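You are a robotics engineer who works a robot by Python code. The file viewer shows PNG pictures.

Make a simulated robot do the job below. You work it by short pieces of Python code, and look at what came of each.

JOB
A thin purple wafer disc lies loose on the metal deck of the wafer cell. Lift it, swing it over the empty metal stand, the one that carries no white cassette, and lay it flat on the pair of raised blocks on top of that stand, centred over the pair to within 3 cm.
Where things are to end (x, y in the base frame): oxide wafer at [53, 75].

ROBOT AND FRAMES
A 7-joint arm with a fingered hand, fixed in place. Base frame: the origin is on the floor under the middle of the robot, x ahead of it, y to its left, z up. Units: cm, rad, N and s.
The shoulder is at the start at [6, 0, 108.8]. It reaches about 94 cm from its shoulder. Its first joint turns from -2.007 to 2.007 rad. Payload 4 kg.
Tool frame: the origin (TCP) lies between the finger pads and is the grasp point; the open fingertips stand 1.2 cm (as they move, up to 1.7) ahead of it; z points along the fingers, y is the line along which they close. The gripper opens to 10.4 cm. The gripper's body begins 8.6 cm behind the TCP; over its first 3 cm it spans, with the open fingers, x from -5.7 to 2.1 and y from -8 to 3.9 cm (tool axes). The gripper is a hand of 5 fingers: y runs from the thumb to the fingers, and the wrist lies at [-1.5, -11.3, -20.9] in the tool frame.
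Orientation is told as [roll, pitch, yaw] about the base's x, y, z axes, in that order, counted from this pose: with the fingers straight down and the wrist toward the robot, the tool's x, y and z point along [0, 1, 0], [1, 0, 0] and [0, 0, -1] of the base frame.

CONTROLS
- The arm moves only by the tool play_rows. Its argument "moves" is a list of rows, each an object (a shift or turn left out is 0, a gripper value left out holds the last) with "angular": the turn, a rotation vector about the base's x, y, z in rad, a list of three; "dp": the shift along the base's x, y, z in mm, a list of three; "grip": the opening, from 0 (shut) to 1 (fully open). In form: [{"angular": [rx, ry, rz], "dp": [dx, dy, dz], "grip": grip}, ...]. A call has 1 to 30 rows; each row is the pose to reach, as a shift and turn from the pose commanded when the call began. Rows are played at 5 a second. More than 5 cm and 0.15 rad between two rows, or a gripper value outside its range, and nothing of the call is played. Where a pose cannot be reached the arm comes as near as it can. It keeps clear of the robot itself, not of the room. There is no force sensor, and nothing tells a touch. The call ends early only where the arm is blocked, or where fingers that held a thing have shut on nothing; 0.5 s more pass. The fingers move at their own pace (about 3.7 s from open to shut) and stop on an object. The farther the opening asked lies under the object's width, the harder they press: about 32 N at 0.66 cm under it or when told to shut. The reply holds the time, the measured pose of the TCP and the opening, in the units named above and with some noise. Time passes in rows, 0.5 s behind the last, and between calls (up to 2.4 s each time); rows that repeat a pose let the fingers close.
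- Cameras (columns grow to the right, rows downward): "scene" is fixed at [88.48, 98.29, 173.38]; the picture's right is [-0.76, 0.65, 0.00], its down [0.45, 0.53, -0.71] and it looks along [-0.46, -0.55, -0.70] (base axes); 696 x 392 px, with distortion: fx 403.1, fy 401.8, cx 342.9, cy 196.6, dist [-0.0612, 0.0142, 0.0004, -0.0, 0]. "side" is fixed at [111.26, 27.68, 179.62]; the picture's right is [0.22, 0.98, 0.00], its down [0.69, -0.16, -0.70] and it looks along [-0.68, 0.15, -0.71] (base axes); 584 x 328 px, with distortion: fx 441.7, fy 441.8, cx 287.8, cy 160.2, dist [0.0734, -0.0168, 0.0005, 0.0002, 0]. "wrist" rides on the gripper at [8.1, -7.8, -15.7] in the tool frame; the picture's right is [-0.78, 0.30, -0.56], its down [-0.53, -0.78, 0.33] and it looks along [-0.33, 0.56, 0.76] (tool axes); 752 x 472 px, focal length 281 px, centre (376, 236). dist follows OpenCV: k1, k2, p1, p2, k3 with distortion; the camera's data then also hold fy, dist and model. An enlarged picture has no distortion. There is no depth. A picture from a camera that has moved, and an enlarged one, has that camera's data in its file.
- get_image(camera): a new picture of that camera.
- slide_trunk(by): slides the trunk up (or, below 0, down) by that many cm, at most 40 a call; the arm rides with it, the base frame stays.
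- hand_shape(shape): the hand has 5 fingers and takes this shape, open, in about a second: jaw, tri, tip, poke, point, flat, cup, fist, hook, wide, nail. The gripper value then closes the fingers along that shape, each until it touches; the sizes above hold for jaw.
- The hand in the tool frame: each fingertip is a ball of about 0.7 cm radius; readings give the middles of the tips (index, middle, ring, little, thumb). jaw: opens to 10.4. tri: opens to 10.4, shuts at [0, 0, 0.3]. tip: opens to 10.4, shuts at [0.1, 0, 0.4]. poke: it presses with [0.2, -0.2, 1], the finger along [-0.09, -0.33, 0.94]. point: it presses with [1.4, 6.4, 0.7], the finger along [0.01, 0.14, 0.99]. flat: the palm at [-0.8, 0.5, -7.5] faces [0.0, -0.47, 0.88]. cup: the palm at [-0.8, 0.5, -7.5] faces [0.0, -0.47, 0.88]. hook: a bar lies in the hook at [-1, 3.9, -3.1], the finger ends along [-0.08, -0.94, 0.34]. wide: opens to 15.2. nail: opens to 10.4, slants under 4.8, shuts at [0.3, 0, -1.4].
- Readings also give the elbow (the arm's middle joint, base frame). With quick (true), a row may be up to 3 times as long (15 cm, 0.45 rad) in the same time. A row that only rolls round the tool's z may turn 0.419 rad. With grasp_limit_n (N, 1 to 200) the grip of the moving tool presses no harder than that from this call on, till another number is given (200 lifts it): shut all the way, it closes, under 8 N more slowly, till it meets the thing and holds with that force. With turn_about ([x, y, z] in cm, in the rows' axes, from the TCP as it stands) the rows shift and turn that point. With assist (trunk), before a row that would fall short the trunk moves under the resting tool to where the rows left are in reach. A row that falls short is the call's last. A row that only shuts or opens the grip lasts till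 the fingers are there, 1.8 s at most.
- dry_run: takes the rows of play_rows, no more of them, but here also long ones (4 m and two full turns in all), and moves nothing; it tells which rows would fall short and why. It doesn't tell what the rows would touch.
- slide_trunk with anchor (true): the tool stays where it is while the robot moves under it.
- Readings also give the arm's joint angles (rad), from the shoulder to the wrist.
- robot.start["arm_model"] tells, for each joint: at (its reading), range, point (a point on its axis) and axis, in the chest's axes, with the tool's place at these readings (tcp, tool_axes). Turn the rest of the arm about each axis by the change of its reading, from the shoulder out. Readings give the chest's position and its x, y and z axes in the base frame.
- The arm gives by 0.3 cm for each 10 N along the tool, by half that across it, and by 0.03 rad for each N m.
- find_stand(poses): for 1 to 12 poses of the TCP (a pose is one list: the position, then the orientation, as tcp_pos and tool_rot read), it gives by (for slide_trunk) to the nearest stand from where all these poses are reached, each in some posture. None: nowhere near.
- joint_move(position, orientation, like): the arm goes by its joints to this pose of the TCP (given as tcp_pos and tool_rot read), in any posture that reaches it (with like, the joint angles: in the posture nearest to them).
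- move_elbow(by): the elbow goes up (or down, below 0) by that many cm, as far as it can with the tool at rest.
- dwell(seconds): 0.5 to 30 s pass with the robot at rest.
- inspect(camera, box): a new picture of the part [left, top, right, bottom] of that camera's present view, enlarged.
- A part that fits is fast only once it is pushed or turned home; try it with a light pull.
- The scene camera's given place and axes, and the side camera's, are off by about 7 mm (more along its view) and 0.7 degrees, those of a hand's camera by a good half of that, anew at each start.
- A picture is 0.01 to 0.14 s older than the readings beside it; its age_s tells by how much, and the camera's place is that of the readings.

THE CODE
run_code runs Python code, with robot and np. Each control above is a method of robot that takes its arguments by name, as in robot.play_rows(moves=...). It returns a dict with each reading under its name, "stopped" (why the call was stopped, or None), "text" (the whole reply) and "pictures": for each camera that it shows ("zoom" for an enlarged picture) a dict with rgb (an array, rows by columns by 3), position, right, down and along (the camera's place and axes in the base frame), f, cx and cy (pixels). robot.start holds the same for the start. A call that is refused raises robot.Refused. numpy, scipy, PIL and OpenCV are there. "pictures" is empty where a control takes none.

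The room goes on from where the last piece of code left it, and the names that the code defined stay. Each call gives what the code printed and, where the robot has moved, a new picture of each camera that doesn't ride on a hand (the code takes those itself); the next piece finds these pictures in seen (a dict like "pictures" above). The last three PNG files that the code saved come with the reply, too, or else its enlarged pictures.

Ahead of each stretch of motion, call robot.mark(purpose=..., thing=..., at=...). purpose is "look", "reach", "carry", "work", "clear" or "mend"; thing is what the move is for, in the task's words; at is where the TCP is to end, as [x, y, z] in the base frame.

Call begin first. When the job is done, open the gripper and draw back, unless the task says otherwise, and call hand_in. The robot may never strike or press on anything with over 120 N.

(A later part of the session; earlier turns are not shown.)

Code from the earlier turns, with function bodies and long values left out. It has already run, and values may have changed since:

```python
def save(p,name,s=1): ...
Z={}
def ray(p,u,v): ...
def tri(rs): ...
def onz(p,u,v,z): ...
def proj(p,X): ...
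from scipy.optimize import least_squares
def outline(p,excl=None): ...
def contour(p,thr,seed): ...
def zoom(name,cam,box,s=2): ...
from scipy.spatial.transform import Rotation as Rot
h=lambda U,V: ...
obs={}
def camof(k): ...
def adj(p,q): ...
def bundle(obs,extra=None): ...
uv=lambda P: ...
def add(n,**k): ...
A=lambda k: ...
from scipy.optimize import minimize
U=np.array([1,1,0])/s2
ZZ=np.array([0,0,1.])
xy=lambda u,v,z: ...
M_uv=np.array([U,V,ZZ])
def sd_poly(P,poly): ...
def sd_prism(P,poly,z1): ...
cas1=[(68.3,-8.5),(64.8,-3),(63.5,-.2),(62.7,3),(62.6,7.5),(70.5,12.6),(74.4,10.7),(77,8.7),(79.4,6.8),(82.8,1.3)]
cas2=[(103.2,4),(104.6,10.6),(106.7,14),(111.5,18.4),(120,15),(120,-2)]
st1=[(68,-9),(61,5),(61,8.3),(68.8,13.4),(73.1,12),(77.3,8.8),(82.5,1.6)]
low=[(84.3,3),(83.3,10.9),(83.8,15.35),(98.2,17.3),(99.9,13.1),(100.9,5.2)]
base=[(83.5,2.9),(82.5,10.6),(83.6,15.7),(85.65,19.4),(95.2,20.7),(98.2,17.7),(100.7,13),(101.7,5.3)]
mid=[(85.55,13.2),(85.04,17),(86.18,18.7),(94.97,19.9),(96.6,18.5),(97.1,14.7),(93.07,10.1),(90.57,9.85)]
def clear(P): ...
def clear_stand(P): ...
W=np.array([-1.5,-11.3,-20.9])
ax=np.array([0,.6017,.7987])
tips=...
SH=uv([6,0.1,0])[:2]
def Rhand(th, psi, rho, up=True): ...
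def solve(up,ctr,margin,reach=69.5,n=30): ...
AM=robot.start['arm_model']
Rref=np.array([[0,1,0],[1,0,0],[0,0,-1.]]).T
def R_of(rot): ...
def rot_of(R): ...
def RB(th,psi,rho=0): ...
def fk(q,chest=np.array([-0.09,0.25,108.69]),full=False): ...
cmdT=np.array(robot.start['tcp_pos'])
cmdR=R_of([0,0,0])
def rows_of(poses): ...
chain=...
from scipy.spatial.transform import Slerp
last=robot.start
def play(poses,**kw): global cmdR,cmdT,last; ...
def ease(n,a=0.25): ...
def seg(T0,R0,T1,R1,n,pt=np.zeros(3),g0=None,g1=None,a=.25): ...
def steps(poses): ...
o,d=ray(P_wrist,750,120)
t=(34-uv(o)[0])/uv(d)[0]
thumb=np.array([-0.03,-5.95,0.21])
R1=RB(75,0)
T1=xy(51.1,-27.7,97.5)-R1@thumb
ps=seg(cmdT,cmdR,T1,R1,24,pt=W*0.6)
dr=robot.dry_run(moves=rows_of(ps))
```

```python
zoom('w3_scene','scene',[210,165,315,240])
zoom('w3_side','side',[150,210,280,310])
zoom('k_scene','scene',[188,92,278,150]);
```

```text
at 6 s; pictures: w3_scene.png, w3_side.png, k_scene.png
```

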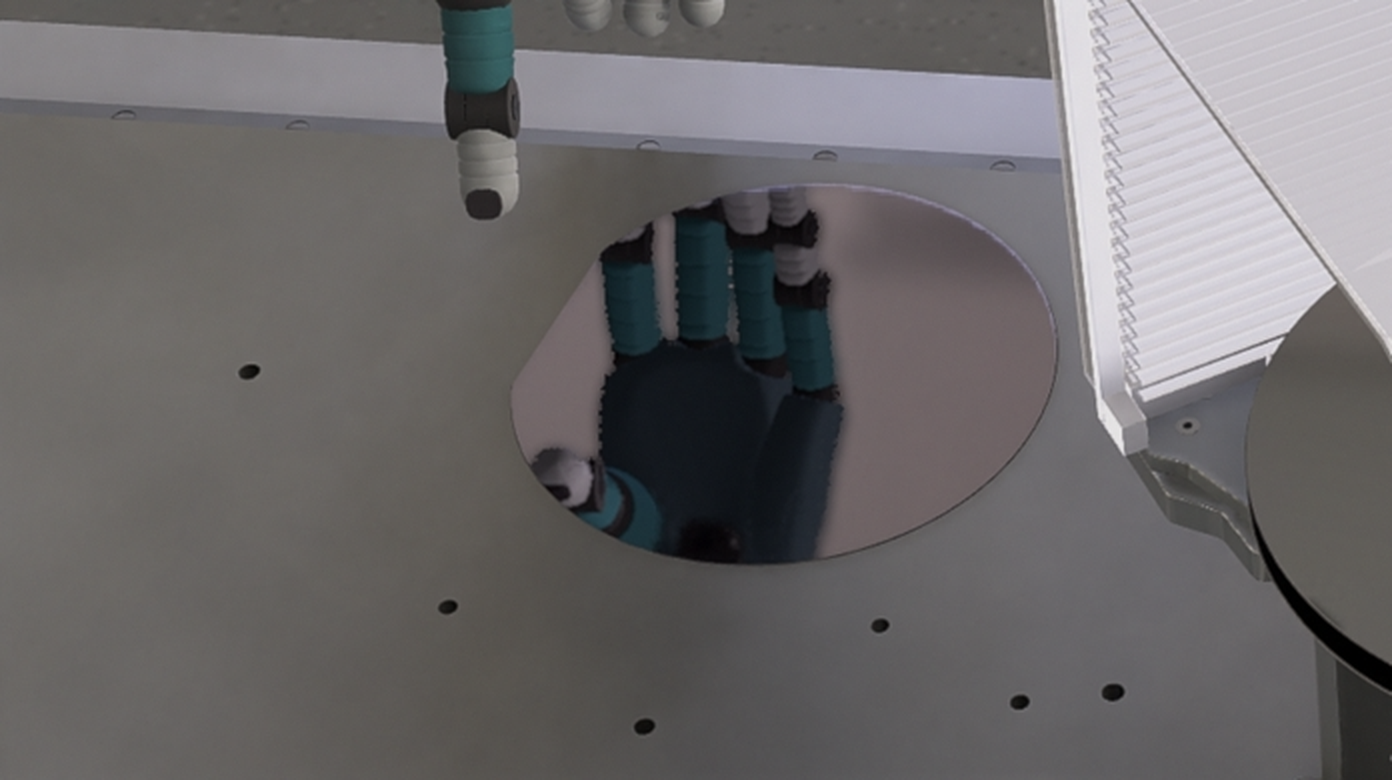

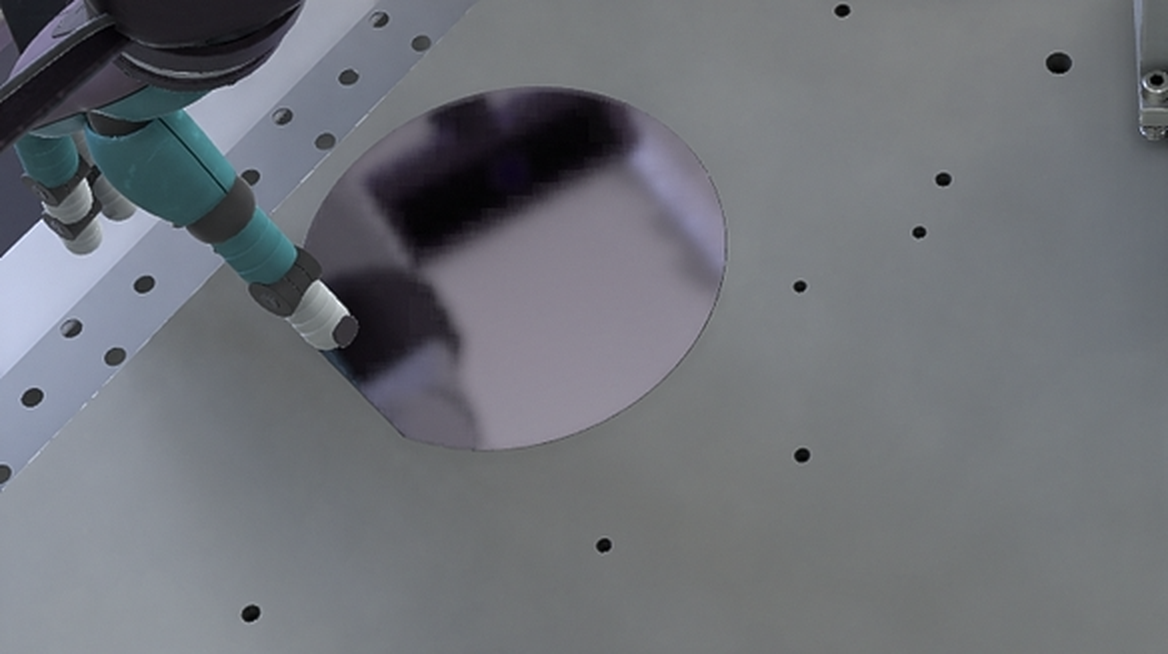

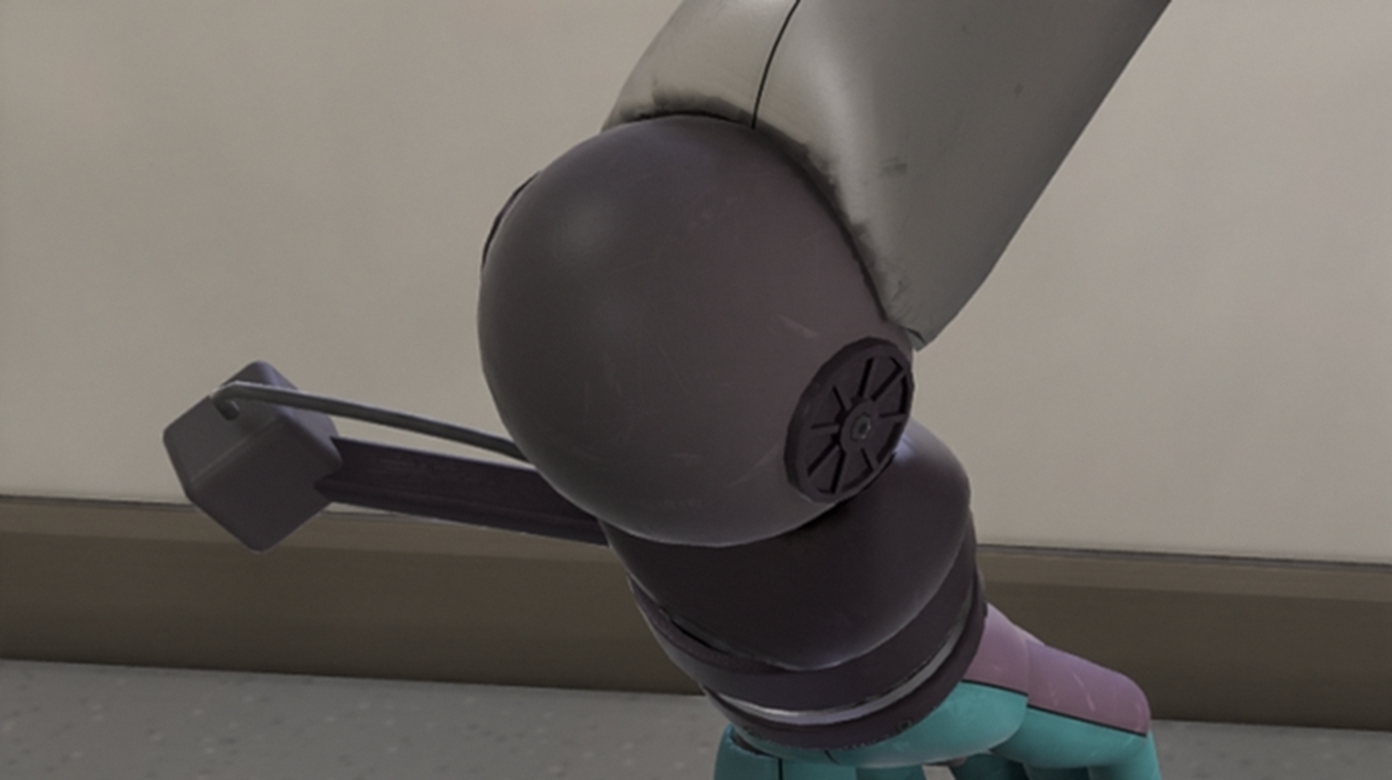

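```python
Tn=np.array(last['tcp_pos']);Rn=R_of(last['tool_rot'])
obs['h0']+=[('w2_wrist',h(209,395)),('w3_scene',h(249,371.5)),('w3_side',h(251,613))]
add('hflat1',w2_wrist=(636,575),w3_side=(404,437),w3_scene=(513,387))
add('q1',w2_wrist=(1106,35),w3_side=(144,284))
add('q2',w2_wrist=(1010,23),w3_side=(115,356))
add('q3',w2_wrist=(1190,58),w3_side=(71,327))
for n in ['q1','q2','q3']:
    print(n,tri([ray(A(k),*q) for k,q in obs[n]]));obs.pop(n)
add('f_th_ip2',w2_wrist=(818,494),w3_side=(270,299))
add('T_thumb',w3_scene=(489,185),w3_side=(329,321))
add('T_wrist',k_scene=(696,329),w2_side=(521,118))
add('T_index',w3_side=(82,234),w2_scene=(709,420))
known={'T_thumb':Tn+Rn@thumb,'T_wrist':Tn+Rn@np.array([-1.52,-11.35,-20.93]),'T_index':Tn+Rn@np.array([.58,5.79,.28])}
def extra(Q,X):
    res=[]
    for n,P in known.items():res+=list((X[n]-P)/(0.25 if 'wrist' in n else 0.1))
    return res
Q,X,r=bundle(obs,extra)
print(Q,r.cost)
for n in ['h0','h1','hbig','hflat1','blk1bo','blk2bo','blk1fi','blk2fi','scr1','mid1','cfin1','cfin2','gasket','p1']:print(n,X[n].round(2),uv(X[n]).round(2))
for n in known:print(n,(X[n]-known[n]).round(2))
zd=X['h0'][2]
def fitc(k,pts,z,hh=h):
    P=np.array([uv(onz(A(k),*hh(*q),z)) for q in pts])
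    r=least_squares(lambda q:np.hypot(P[:,0]-q[0],P[:,1]-q[1])-q[2],[*P[:,:2].mean(0),7.5]);return r.x
print(fitc('w3_side',[(535,86),(727,250),(490,450),(404,437),(310,230),(400,124),(670,131),(660,379)],zd+.07))
print(fitc('w3_scene',[(511,400),(760,564),(1057,345),(820,184),(603,258),(950,510),(570,509),(980,225)],zd+.07))
print(fitc('w2_wrist',[(636,575),(607,740),(652,943),(1167,943),(1290,590),(1273,448),(843,296),(1010,243)],zd+.07))
print('edge',[uv(onz(A('w2_wrist'),*h(*q),zd)) for q in [(795,0),(1070,178)]],[uv(onz(A('w_side'),*q,zd)) for q in [(0,262),(255,0)]])
p=A('k_scene');dist=(known['T_wrist']-p['position'])@p['along']
def angsep(p,a,b):return np.arccos(ray(p,*h(*a))[1]@ray(p,*h(*b))[1])
D=np.linalg.norm(known['T_wrist']-p['position'])
print('ball dia',D*angsep(p,(478,310),(912,350)),D*angsep(p,(680,113),(712,545)),'forearm',D*angsep(p,(640,60),(990,275)),'flange',D*angsep(p,(630,585),(972,490)))
camc=Tn+Rn@np.array([8.1,-7.8,-15.7]);print('cam px scene',proj(p,camc)*2,'side',proj(A('w2_side'),camc)*2,'px/cm',2*p['f']/((camc-p['position'])@p['along']))
c,_=tri([ray(p,*h(254,455)),ray(A('w2_side'),*h(337,331))]);print('cam body centre tool',Rn.T@(c-Tn),_)
```

```text
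q1 (array([52.541, 10.627, 99.5  ]), [1.88, 1.88])
q2 (array([53.271,  9.759, 97.575]), [2.37, 2.37])
q3 (array([ 59.777,  10.044, 109.356]), [2.51, 2.51])
[[ 0.204 -0.105  1.488  0.003 -0.001  0.   ]
 [ 0.082  0.008  0.405 -0.     0.005  0.002]
 [ 0.036 -0.203  0.005 -0.002 -0.005 -0.001]] 276.7818477514625
h0 [62.29 12.72 91.8 ] [ 53.03 -35.05  91.8 ]
h1 [62.45 23.99 91.82] [ 61.12 -27.2   91.82]
hbig [22.79 45.32 91.82] [48.16 15.93 91.82]
hflat1 [57.03 17.96 91.81] [ 53.03 -27.63  91.81]
blk1bo [ 49.28  72.42 107.66] [ 86.06  16.36 107.66]
blk2bo [ 54.91  79.64 107.67] [ 95.14  17.49 107.67]
blk1fi [ 53.4   72.21 107.66] [ 88.82  13.31 107.66]
blk2fi [ 56.09  75.74 107.65] [ 93.22  13.89 107.65]
scr1 [ 56.18  63.33 106.71] [ 84.51   5.06 106.71]
mid1 [ 56.82  70.84 107.16] [ 90.27   9.91 107.16]
cfin1 [ 38.96  49.63 121.15] [ 62.64   7.54 121.15]
cfin2 [ 40.84  58.44 121.19] [ 70.2   12.44 121.19]
gasket [ 5.51 46.57 86.48] [36.83 29.04 86.48]
p1 [ 9.21 44.16 86.12] [37.74 24.71 86.12]
T_thumb [0.09 0.02 0.05]
T_wrist [ 0.15 -0.18 -0.16]
T_index [ 0.14 -0.02  0.  ]
[ 51.615 -20.308   7.474]
[ 51.673 -20.233   7.424]
[ 51.608 -20.307   7.479]
edge [array([ 43.05 , -30.118,  91.802]), array([ 43.104, -22.979,  91.802])] [array([ 43.059, -41.862,  91.802]), array([ 43.119, -19.128,  91.802])]
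ball dia 7.632336741579224 7.719230627508253 forearm 7.092409877760515 flange 6.418734802991166
cam px scene [[308.308 502.535]] side [[349.757 339.38 ]] px/cm 51.507882270694616
cam body centre tool [  8.636  -8.567 -16.992] [0.08, 0.08]
at 6 s; pictures: none, as the robot has not moved
```

```python
from scipy.interpolate import CubicSpline,PchipInterpolator
def bez(P,n,a=.3):
    P=np.array(P,float);out=[]
    for s in ease(n,a):
        B=P.copy()
        while len(B)>1:B=B[:-1]*(1-s)+B[1:]*s
        out.append(B[0])
    return out
th0=cmdT+R1@thumb
pts=bez([th0,xy(49.7,-20.3,97.5),xy(49.7,-20.3,96),xy(49.7,-20.3,93.0)],8)+[xy(49.7,-20.3,z) for z in(92.75,92.55,92.42)]
ps=[(p-R1@thumb,R1) for p in pts];print(steps(ps))
robot.mark(purpose='reach',thing='purple wafer',at=ps[-1][0].round(1).tolist())
play(ps)
zoom('a_wrist','wrist',[230,280,500,472]);zoom('a_side','side',[155,205,255,285]);zoom('a_scene','scene',[225,160,315,230]);
```

```text
(np.float64(2.3715570393881364), 8.575862826359153e-16)
time_s: 8.5
tcp_pos: [45.39, 16.55, 91.3]
tool_rot: [0.002, 0.26, -2.354]
finger_gap: 10.4
shape: jaw
fingertips: [[0.58, 5.79, 0.28], [-1.18, 5.86, 0.45], [-2.75, 5.98, -0.05], [-4.22, 5.73, -1.87], [-0.08, -5.94, 0.02]]
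joint angles: [-0.654, 0.644, -0.251, 1.646, 0.017, 1.229, 2.772]
elbow: [22.87, 12.94, 136.9]
joints allow a turn about the tool's z of: [1.222, -1.745]
trunk travel left (down, up): [-66.8, 32.2]
chest position: [0.08, 0.2, 108.87]
chest axes: [[1.0, 0.0, -0.0011], [0.0, 1.0, -0.0013], [0.0011, 0.0013, 1.0]]
stopped None cmd [45.42 16.67 91.08] uv [ 43.8  -20.39  91.3 ] err [-0.03 -0.12  0.22] [-0.003 -0.     0.002]
at 9 s; pictures: scene, side, a_wrist.png, a_side.png, a_scene.png
```

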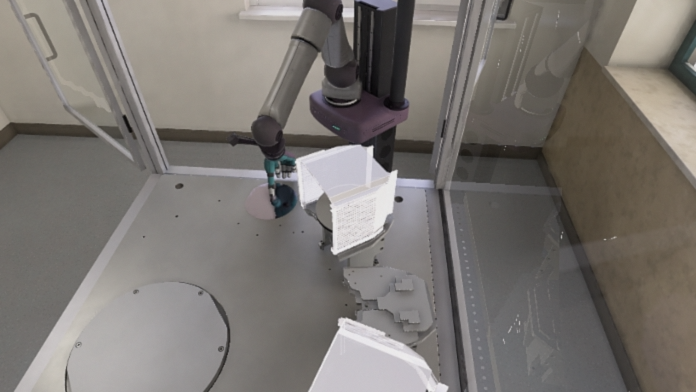

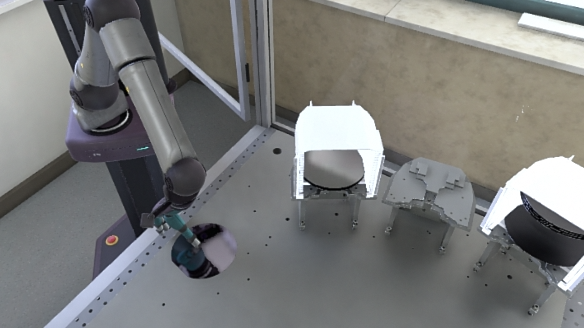

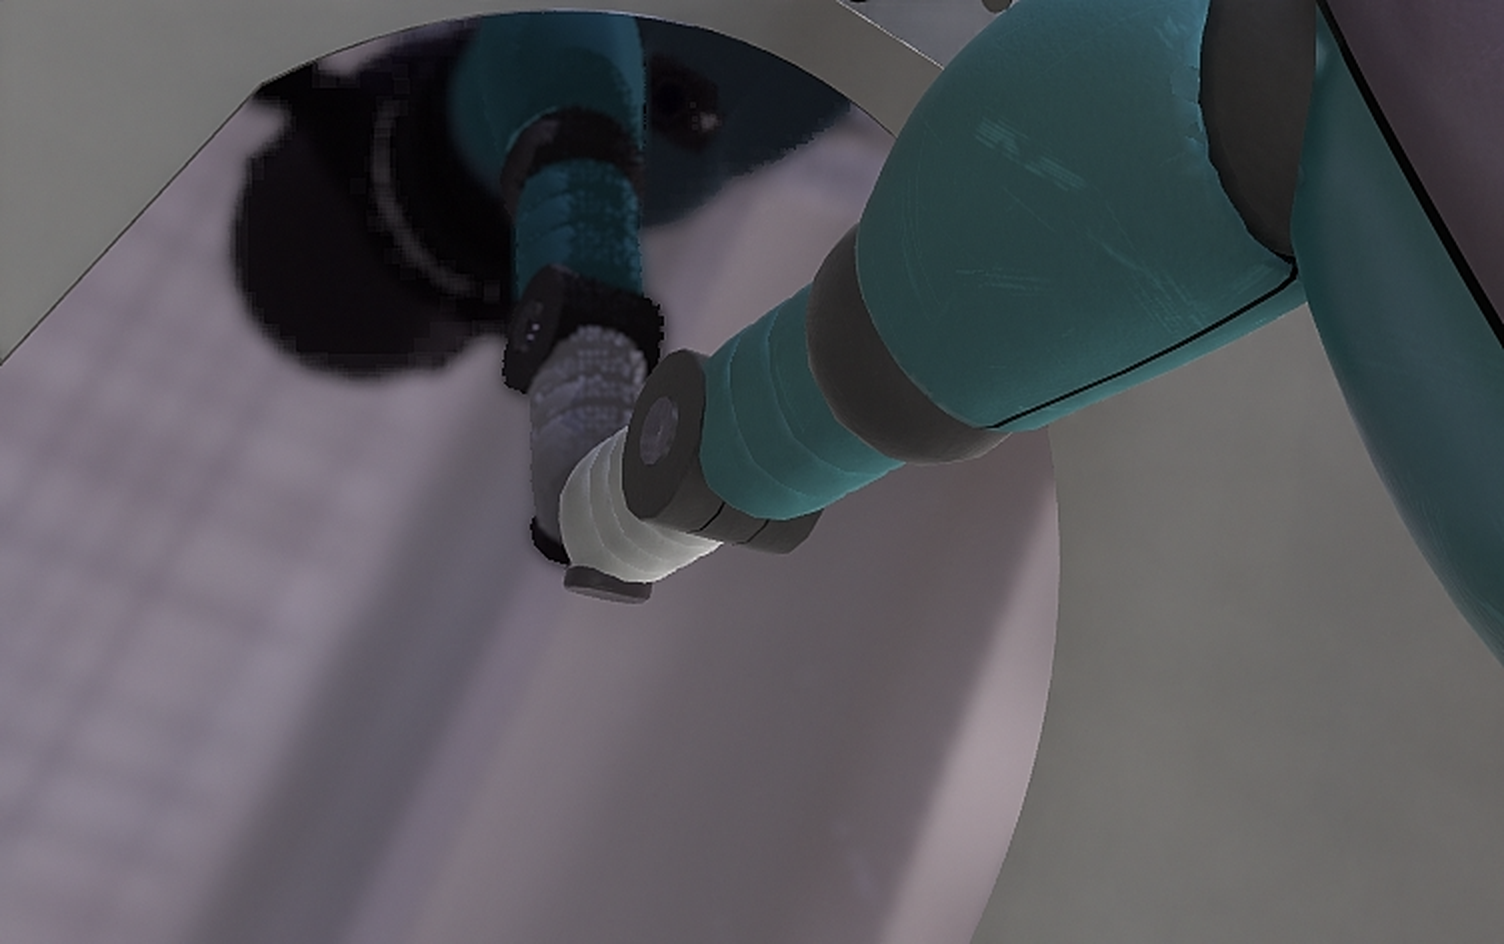

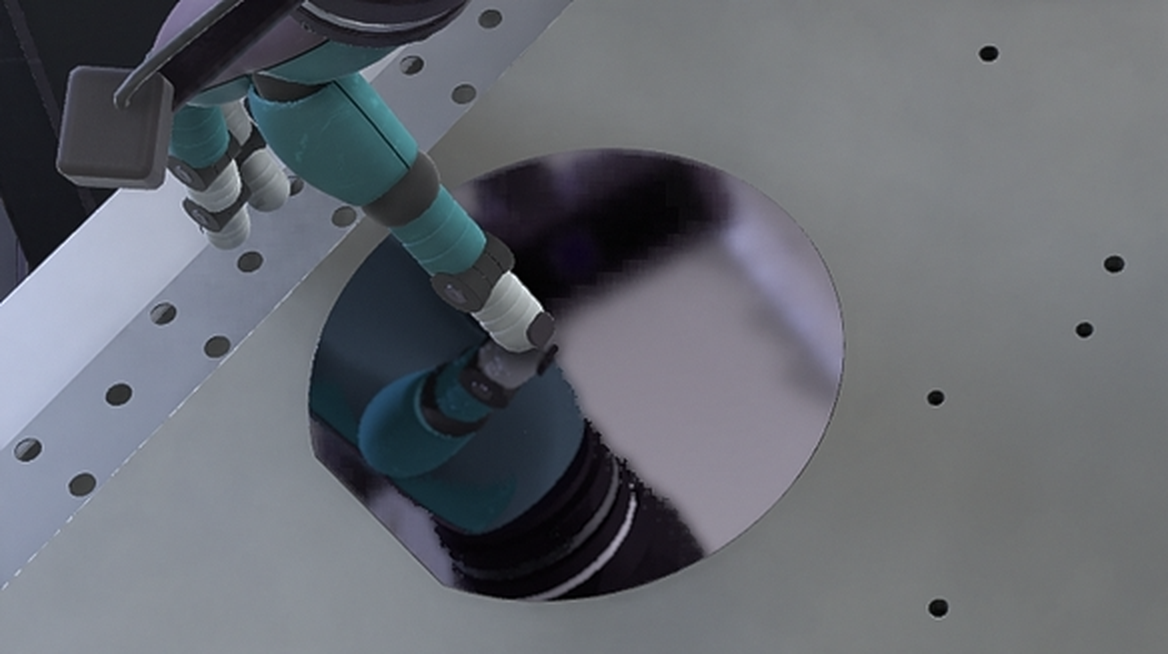

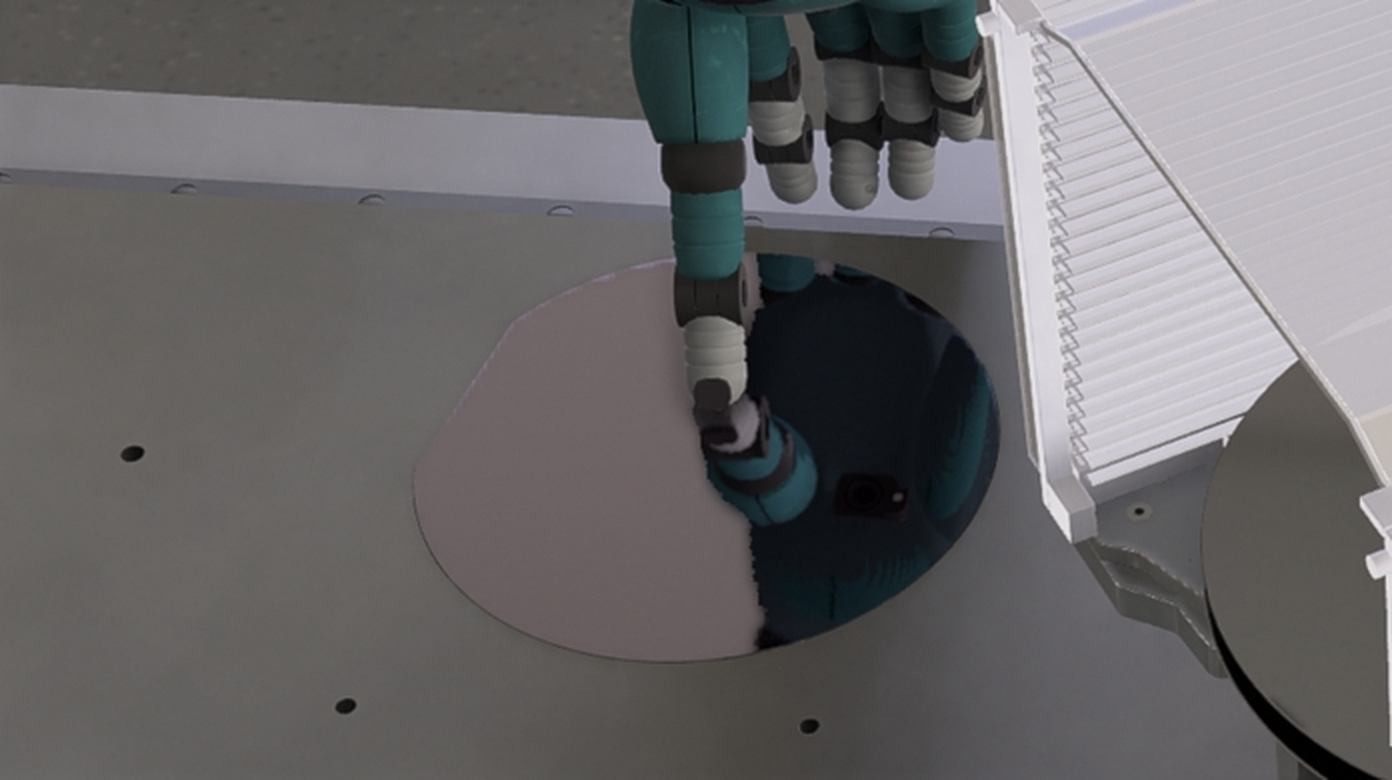

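```python
T0=cmdT.copy()
ps=[(T0-U*5.05*s+ZZ*0.12*min(1,(i+1)/2),R1) for i,s in enumerate(ease(12))]
robot.mark(purpose='work',thing='purple wafer',at=ps[-1][0].round(1).tolist())
play(ps)
zoom('a_wrist','wrist',[200,260,520,472]);zoom('a_side','side',[140,200,250,285]);zoom('a_scene','scene',[225,150,315,220]);
```

```text
time_s: 11.4
tcp_pos: [41.94, 13.06, 91.3]
tool_rot: [0.001, 0.262, -2.355]
finger_gap: 9.83
shape: jaw
fingertips: [[0.58, 5.79, 0.28], [-1.18, 5.86, 0.45], [-2.75, 5.98, -0.05], [-4.22, 5.73, -1.87], [-0.05, -5.88, 0.21]]
joint angles: [-0.651, 0.543, -0.274, 1.822, -0.007, 1.148, 2.747]
elbow: [20.34, 10.94, 138.95]
joints allow a turn about the tool's z of: [1.571, -1.92]
trunk travel left (down, up): [-66.8, 32.2]
chest position: [0.08, 0.19, 108.86]
chest axes: [[1.0, 0.0, -0.0011], [0.0, 1.0, -0.0013], [0.0011, 0.0013, 1.0]]
stopped None cmd [41.85 13.09 91.2 ] uv [ 38.89 -20.42  91.3 ] err [ 0.09 -0.03  0.1 ] [-0.001 -0.001  0.001]
at 11 s; pictures: scene, side, a_wrist.png, a_side.png, a_scene.png
```

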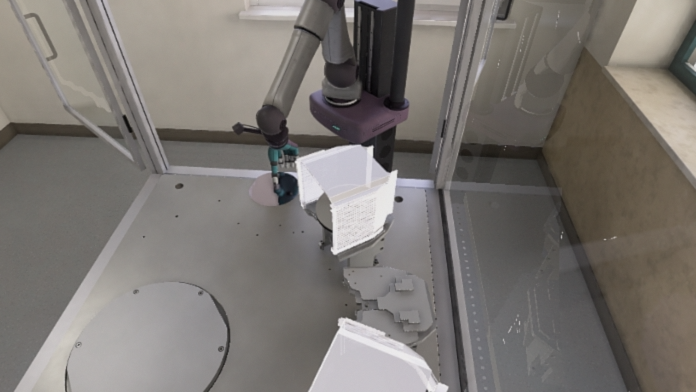

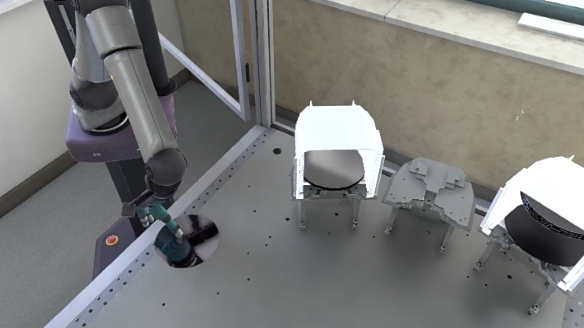

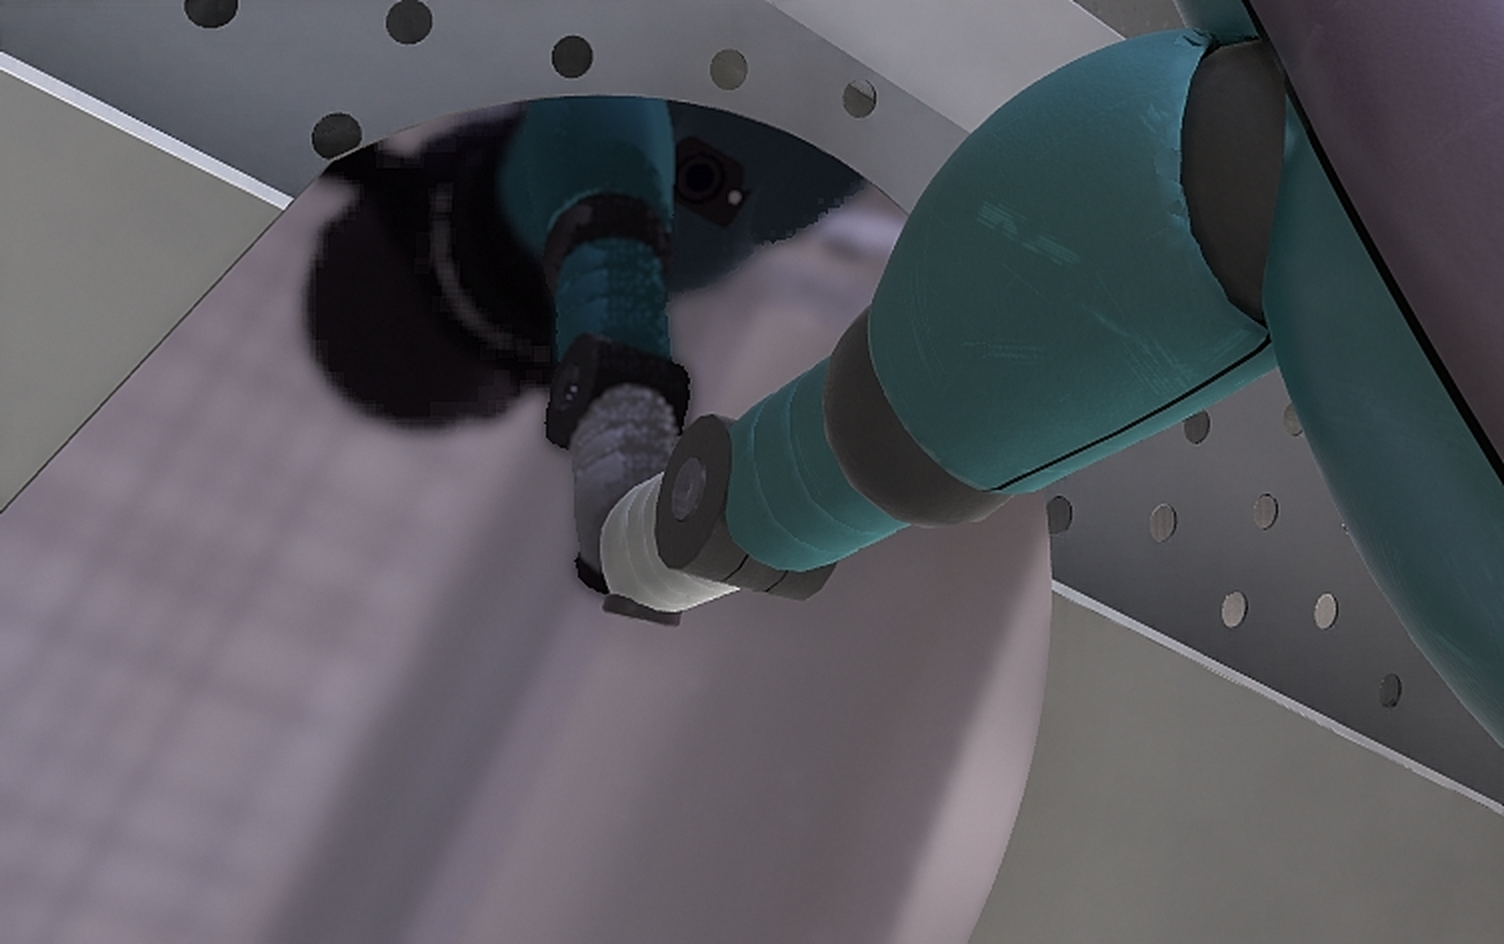

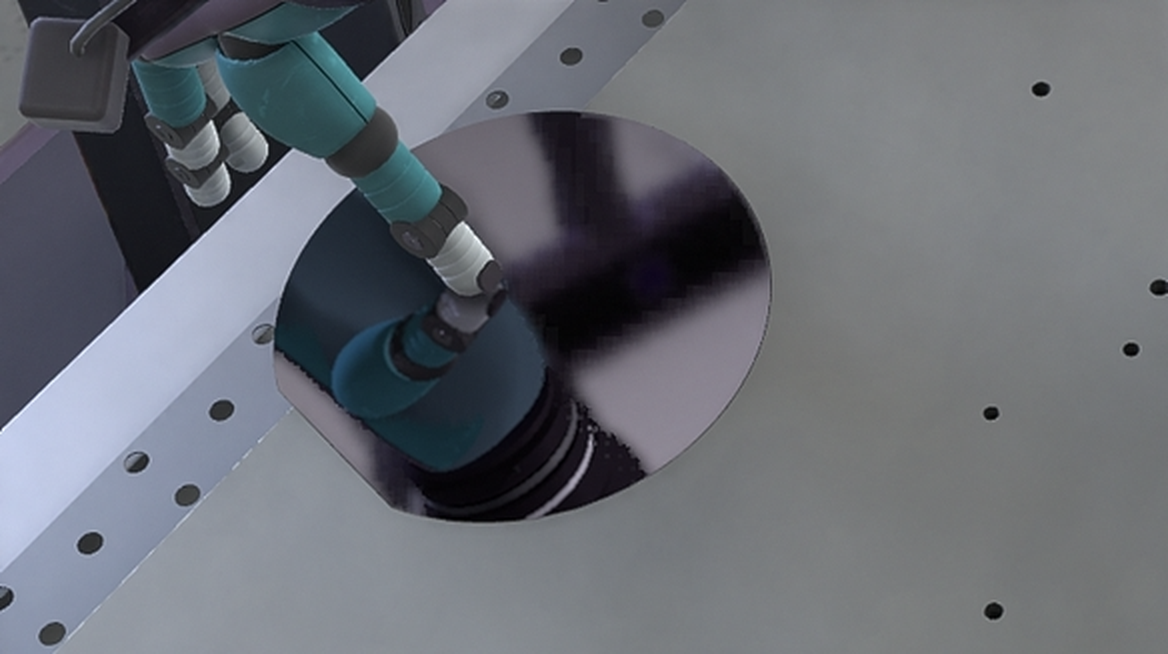

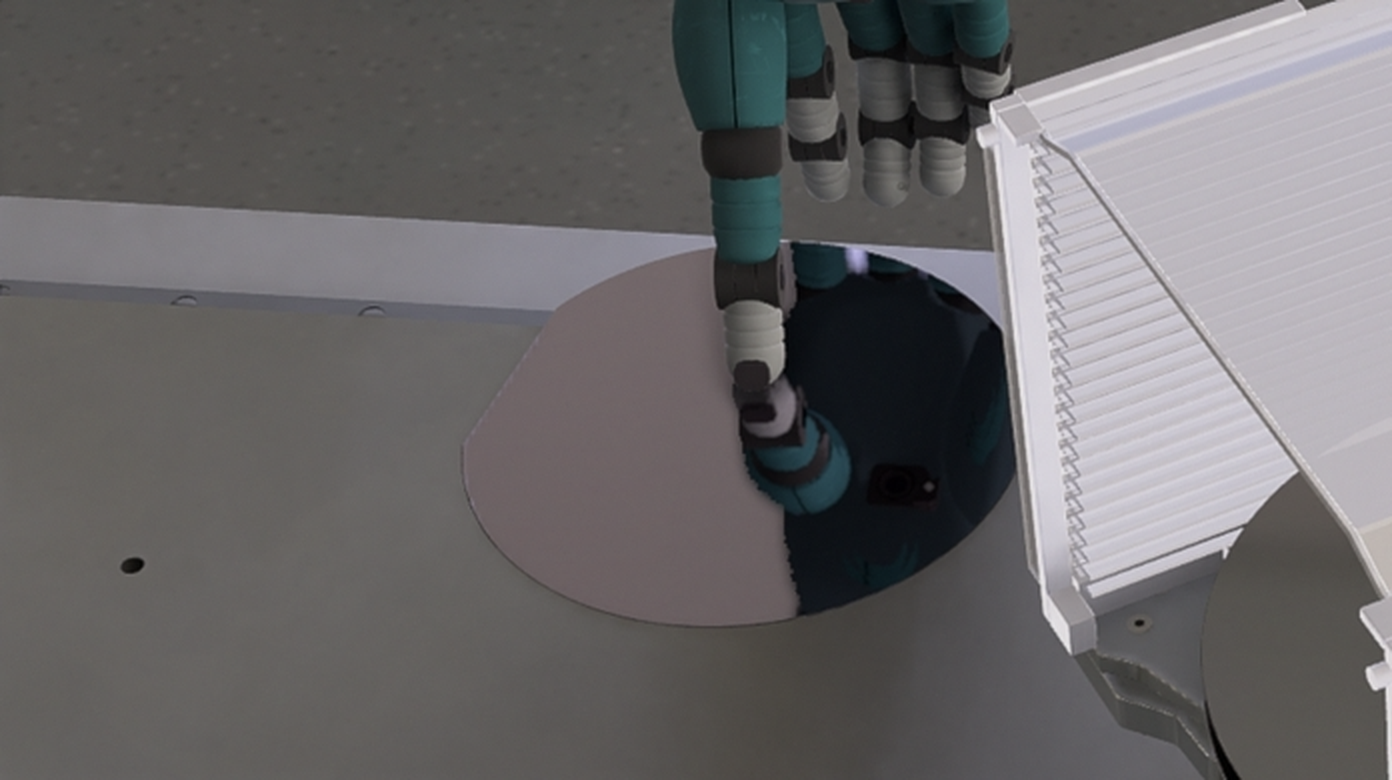

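```python
zw=91.85
print(fitc('a_side',[(560,110),(772,290),(490,522),(393,508),(276,384),(310,239),(700,150),(700,434)],zw))
print(fitc('a_scene',[(462,460),(710,627),(1012,480),(800,242),(562,305),(920,571),(520,567),(960,292)],zw))
print(fitc('a_wrist',[(330,163),(600,96),(800,140),(905,212),(1051,590),(968,943),(1030,775)],zw))
print('edge',[uv(onz(A('a_wrist'),*h(*q),91.8)) for q in [(0,66),(283,210),(1055,590),(1500,814)]])
body=[[.9,3,-2.9,.9],[-1.1,3.3,-2.6,.9],[-3,3,-3,.9],[-4.7,2.6,-3.8,.9],[1.2,2.3,-7,1.3],[-1.5,2.5,-7,1.3],[-4.6,1.5,-7.3,1.3],[.6,0,-8.5,1.7],[-4,0,-8.5,1.7],[.3,-3.3,-4,1.2],[.3,-3.3,-7,1.6],[.3,-2,-10.3,1.7]]
body+=[[*(W+ax*s),r] for s,r in[(0,3.9),(3,3.5),(6,3.3),(9,3.3),(11,3.0)]]+[[8.6,-8.6,-17,2.1],[6,-7.6,-15.8,1.1],[3.5,-6.8,-14.8,1.1]]
body=np.array(body)
sh=np.array([-0.28,0.02])
low,base,mid=[np.array(p)+sh for p in(low,base,mid)]
def clear(P): return {'cas1':sd_prism(P,cas1,121.85),'cas2':sd_prism(P,cas2,121.85),'glass':29.3-P[:,1],'st1':sd_prism(P,st1,107.2),'deck':P[:,2]-91.8}
def clear_stand(P): return np.min([sd_prism(P,low,106.72),sd_prism(P,base,106.15),sd_prism(P,mid,107.17)],0)
def best(ctr,gmax,reach=69.3,n=12,dmax=0.9):
    out=[];rng=np.random.default_rng(1)
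    def pose(x):
        th,psi,rho,al=x[:4]
        T=np.array([ctr[0]-6.4*np.cos(al),ctr[1]-6.4*np.sin(al),107.9]);return T,Rhand(th,psi,rho)
    def con(x):
        T,R=pose(x);P=T+body[:,:3]@R.T;c=clear(P);w=T+R@W
        return np.r_[np.concatenate([c[k]-body[:,3]-x[4] for k in c]),reach-np.linalg.norm(w[:2]-SH),dmax-abs(x[3]-x[1]),(-R[2,1]-np.cos(np.radians(gmax)))*100]
    for i in range(n):
        r=minimize(lambda x:-x[4],rng.uniform([-.1,-.7,-.1,-.5,0],[.1,-.2,.1,.5,1]),constraints={'type':'ineq','fun':con},method='SLSQP')
        if r.success and con(r.x).min()>-0.01: out.append((round(float(-r.fun),2),tuple(np.degrees(r.x[:4]).round().tolist())))
    return sorted(set(out))[::-1][:2]
for ctr in[(90.6,15.4),(90.0,15.4),(89.5,15.4)]:
    for g in(3,8,15): print(ctr,g,best(ctr,g))
```

```text
[ 46.563 -20.32    7.492]
[ 46.594 -20.323   7.468]
[ 46.591 -20.417   7.453]
edge [array([ 43.048, -30.201,  91.8  ]), array([ 43.092, -26.738,  91.8  ]), array([ 43.094, -13.726,  91.8  ]), array([43.172, -2.165, 91.8  ])]
(90.6, 15.4) 3 [(1.46, (-2.0, -23.0, 3.0, 6.0))]
(90.6, 15.4) 8 [(1.7, (-3.0, -25.0, 8.0, 6.0))]
(90.6, 15.4) 15 [(2.06, (-1.0, -28.0, 15.0, 7.0))]
(90.0, 15.4) 3 [(1.63, (-2.0, -22.0, 3.0, 6.0))]
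(90.0, 15.4) 8 [(1.87, (-3.0, -24.0, 8.0, 6.0))]
(90.0, 15.4) 15 [(2.23, (-1.0, -28.0, 15.0, 7.0))]
(89.5, 15.4) 3 [(1.77, (-2.0, -22.0, 3.0, 6.0))]
(89.5, 15.4) 8 [(2.01, (-3.0, -24.0, 8.0, 6.0))]
(89.5, 15.4) 15 [(2.37, (-1.0, -27.0, 15.0, 7.0))]
at 11 s; pictures: none, as the robot has not moved
```

```python
tgt=np.array([90.7,15.45])
def best2(off,gmax,tm,rad=6.4,reach=69.3,n=10):
    out=[];rng=np.random.default_rng(1)
    def pose(x):
        th,psi,rho,al=x[:4];ctr=tgt+x[5:7];R=Rhand(th,psi,rho)
        T=np.array([ctr[0]-rad*np.cos(al),ctr[1]-rad*np.sin(al),107.7])-R@[0,0,.35];return T,R
    def con(x):
        T,R=pose(x);P=T+body[:,:3]@R.T;c=clear(P);w=T+R@W
        return np.r_[np.concatenate([c[k]-body[:,3]-x[4] for k in c]),reach-np.linalg.norm(w[:2]-SH),.9-abs(x[3]-x[1]),(-R[2,1]-np.cos(np.radians(gmax)))*100,off**2-x[5]**2-x[6]**2,clear_stand(T+tips[:,:3]@R.T)-tips[:,3]-tm]
    for i in range(n):
        r=minimize(lambda x:-x[4],rng.uniform([-.1,-.7,-.1,-.5,0,-1,-1],[.1,-.2,.1,.5,1,0,1]),constraints={'type':'ineq','fun':con},method='SLSQP')
        if r.success and con(r.x).min()>-0.01:
            T,R=pose(r.x);out.append((round(float(-r.fun),2),tuple(np.degrees(r.x[:4]).round().tolist()),tuple(r.x[5:].round(1).tolist()),round(float(np.linalg.norm((T+R@W)[:2]-SH)),1)))
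    return sorted(set(out))[::-1][:2]
for off in(1.0,1.5,1.9):
    for tm in(0.1,0.35):
        for g in(3,8): print(off,tm,g,best2(off,g,tm))
```

```text
1.0 0.1 3 [(1.73, (-2.0, -16.0, 2.0, -9.0), (-1.0, 0.2), 64.9), (1.73, (-2.0, -376.0, 362.0, -369.0), (-1.0, 0.2), 64.9)]
1.0 0.1 8 [(1.97, (-3.0, -18.0, 7.0, -9.0), (-1.0, 0.2), 64.5), (1.97, (-3.0, -5058.0, 7.0, -5049.0), (-1.0, 0.2), 64.5)]
1.0 0.35 3 [(1.04, (3.0, -11.0, -1.0, -28.0), (-0.9, 0.5), 66.3), (1.03, (-2.0, -7.0, 2.0, -45.0), (-0.7, 0.7), 66.2)]
1.0 0.35 8 [(1.41, (5.0, -14.0, 6.0, -26.0), (-0.9, 0.4), 66.6), (1.26, (-4.0, -9.0, 7.0, -45.0), (-0.7, 0.7), 65.8)]
1.5 0.1 3 [(1.95, (62998.0, -160220.0, 42123.0, -160198.0), (-1.5, -0.0), 64.7), (1.95, (-2.0, -20.0, 3.0, 2.0), (-1.5, -0.0), 64.7)]
1.5 0.1 8 [(2.17, (-2.0, -21.0, 8.0, 0.0), (-1.5, -0.0), 64.4)]
1.5 0.35 3 [(1.88, (-2.0, -16.0, 2.0, -9.0), (-1.5, 0.2), 64.3)]
1.5 0.35 8 [(2.1, (-3.0, -17.0, 7.0, -10.0), (-1.5, 0.3), 64.0)]
1.9 0.1 3 [(2.07, (-2.0, -21.0, 3.0, 5.0), (-1.9, -0.2), 64.5), (2.07, (-2.0, -381.0, 3.0, -355.0), (-1.9, -0.2), 64.5)]
1.9 0.1 8 [(2.3, (-3.0, -23.0, 7.0, 5.0), (-1.9, -0.2), 64.1)]
1.9 0.35 3 [(2.06, (-2.0, 340.0, 3.0, 363.0), (-1.9, -0.1), 64.3), (2.06, (-2.0, -20.0, 3.0, 3.0), (-1.9, -0.1), 64.3)]
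1.9 0.35 8 [(2.3, (-3.0, -22.0, 7.0, 3.0), (-1.9, -0.1), 63.9)]
at 11 s; pictures: none, as the robot has not moved
```

```python
wc=np.array([46.58,-20.35]);al=np.radians(14)
R2=RB(6,4);T2=xy(wc[0]-6.25*np.cos(al),wc[1]-6.25*np.sin(al),91.92)-R2@[0,0,.35]
T0=cmdT.copy();n=20
ps=[(T0+ZZ*.45,R1,1.0)]
sl=Slerp([0,1],Rot.from_matrix([R1,R2]))
P=bez([T0+ZZ*.8,T0+ZZ*2.2-U*.5,T2+ZZ*1.0-U*2.6,T2-U*2.0,T2],n,.2)
for i,(s,p) in enumerate(zip(ease(n),P)): ps.append((p,sl(min(1,s)).as_matrix(),max(.29,1-(i+1)*.052)))
print(steps(ps))
for i,(T,R,g) in enumerate(ps):
    o=[]
    for gg in (g,ps[max(0,i-2)][2]):
        y=gg*5.2+.7;f=[uv(T+R@q) for q in([0,-y-.05,.25],[.6,y,.4],[-1.1,y,.45],[-2.7,y+.1,0])]
        dw=min(np.hypot(max(0,np.linalg.norm(q[:2]-wc)-7.5),q[2]-91.83)-.75 for q in f)
        lo=min((T+R@q)[2] for q in([-1.1,3.4+2.6*gg,-2.8],[-1.1,1.9+4.7*gg,-.9],[-1.1,y,.45]))-.9-86.1
        o+=[round(dw,2),round(lo,2)]
    print(i,uv(T).round(1),round(g,2),o)
dr=robot.dry_run(moves=rows_of(ps));print(dr['text'])
```

```text
(np.float64(0.45000000000000284), 0.08040324979128875)
0 [ 38.8 -20.3  91.7] 1.0 [np.float64(0.37), np.float64(2.69), np.float64(0.37), np.float64(2.69)]
1 [ 38.8 -20.3  92. ] 0.95 [np.float64(0.74), np.float64(3.11), np.float64(0.81), np.float64(3.04)]
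2 [ 38.8 -20.3  92.2] 0.9 [np.float64(0.91), np.float64(3.19), np.float64(1.07), np.float64(3.03)]
3 [ 38.7 -20.4  92.3] 0.84 [np.float64(1.21), np.float64(3.25), np.float64(1.39), np.float64(3.08)]
4 [ 38.6 -20.5  92.5] 0.79 [np.float64(1.58), np.float64(3.3), np.float64(1.79), np.float64(3.09)]
5 [ 38.5 -20.6  92.7] 0.74 [np.float64(1.95), np.float64(3.27), np.float64(2.19), np.float64(3.03)]
6 [ 38.3 -20.7  92.8] 0.69 [np.float64(2.23), np.float64(3.21), np.float64(2.51), np.float64(2.93)]
7 [ 38.2 -20.9  92.8] 0.64 [np.float64(2.42), np.float64(3.14), np.float64(2.73), np.float64(2.82)]
8 [ 38.2 -21.1  92.8] 0.58 [np.float64(2.5), np.float64(3.07), np.float64(2.85), np.float64(2.72)]
9 [ 38.1 -21.2  92.8] 0.53 [np.float64(2.5), np.float64(3.02), np.float64(2.88), np.float64(2.64)]
10 [ 38.2 -21.4  92.7] 0.48 [np.float64(2.42), np.float64(2.99), np.float64(2.83), np.float64(2.57)]
11 [ 38.2 -21.5  92.6] 0.43 [np.float64(2.18), np.float64(2.97), np.float64(2.71), np.float64(2.53)]
12 [ 38.3 -21.7  92.5] 0.38 [np.float64(1.84), np.float64(2.82), np.float64(2.37), np.float64(2.41)]
13 [ 38.5 -21.7  92.4] 0.32 [np.float64(1.49), np.float64(2.71), np.float64(2.03), np.float64(2.28)]
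14 [ 38.7 -21.8  92.2] 0.29 [np.float64(1.25), np.float64(2.45), np.float64(1.7), np.float64(2.18)]
15 [ 39.  -21.9  92.1] 0.29 [np.float64(1.23), np.float64(2.01), np.float64(1.41), np.float64(1.93)]
16 [ 39.3 -21.9  92. ] 0.29 [np.float64(1.29), np.float64(1.65), np.float64(1.29), np.float64(1.65)]
17 [ 39.6 -21.9  92. ] 0.29 [np.float64(1.34), np.float64(1.39), np.float64(1.34), np.float64(1.39)]
18 [ 39.9 -21.9  92. ] 0.29 [np.float64(1.36), np.float64(1.23), np.float64(1.36), np.float64(1.23)]
19 [ 40.1 -21.9  92. ] 0.29 [np.float64(1.36), np.float64(1.14), np.float64(1.36), np.float64(1.14)]
20 [ 40.2 -21.9  92. ] 0.29 [np.float64(1.36), np.float64(1.12), np.float64(1.36), np.float64(1.12)]
every row is in reach
fingertips at the last pose, as now bent (base frame): [[44.1, 12.2, 86.2], [42.9, 13.4, 86.1], [41.4, 14.2, 86.1], [39.0, 13.8, 86.5], [44.4, 13.4, 97.9]]
at 11 s; pictures: scene, side
```

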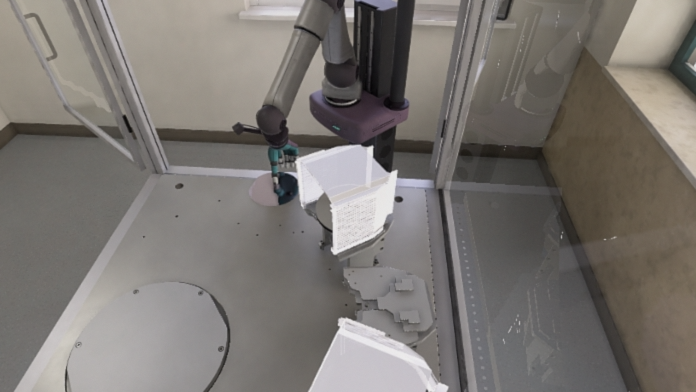

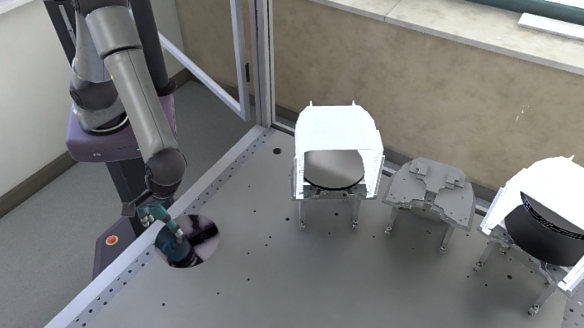

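```python
robot.mark(purpose='reach',thing='purple wafer',at=T2.round(1).tolist())
play(ps)
zoom('a_wrist','wrist',[200,150,520,400]);zoom('a_side','side',[90,170,250,285]);zoom('a_scene','scene',[225,110,335,215]);
```

```text
time_s: 16.0
tcp_pos: [43.93, 12.66, 92.02]
tool_rot: [0.022, 1.462, -2.268]
finger_gap: 3.04
shape: jaw
fingertips: [[0.67, 2.22, 0.39], [-1.05, 2.21, 0.41], [-2.76, 2.27, -0.01], [-4.32, 2.52, -1.18], [0.01, -2.23, 0.28]]
joint angles: [0.3, 0.503, 0.272, 2.442, 2.093, 0.592, 0.159]
elbow: [21.95, -4.86, 139.44]
joints allow a turn about the tool's z of: [4.014, -0.524]
trunk travel left (down, up): [-66.8, 32.2]
chest position: [0.19, 0.04, 108.78]
chest axes: [[1.0, 0.0, -0.0011], [0.0, 1.0, -0.0005], [0.0011, 0.0005, 1.0]]
stopped None cmd [43.88 12.93 91.96] uv [ 40.02 -22.11  92.02] err [ 0.05 -0.27  0.06] [-0.005  0.001 -0.003]
at 16 s; pictures: scene, side, a_wrist.png, a_side.png, a_scene.png
```

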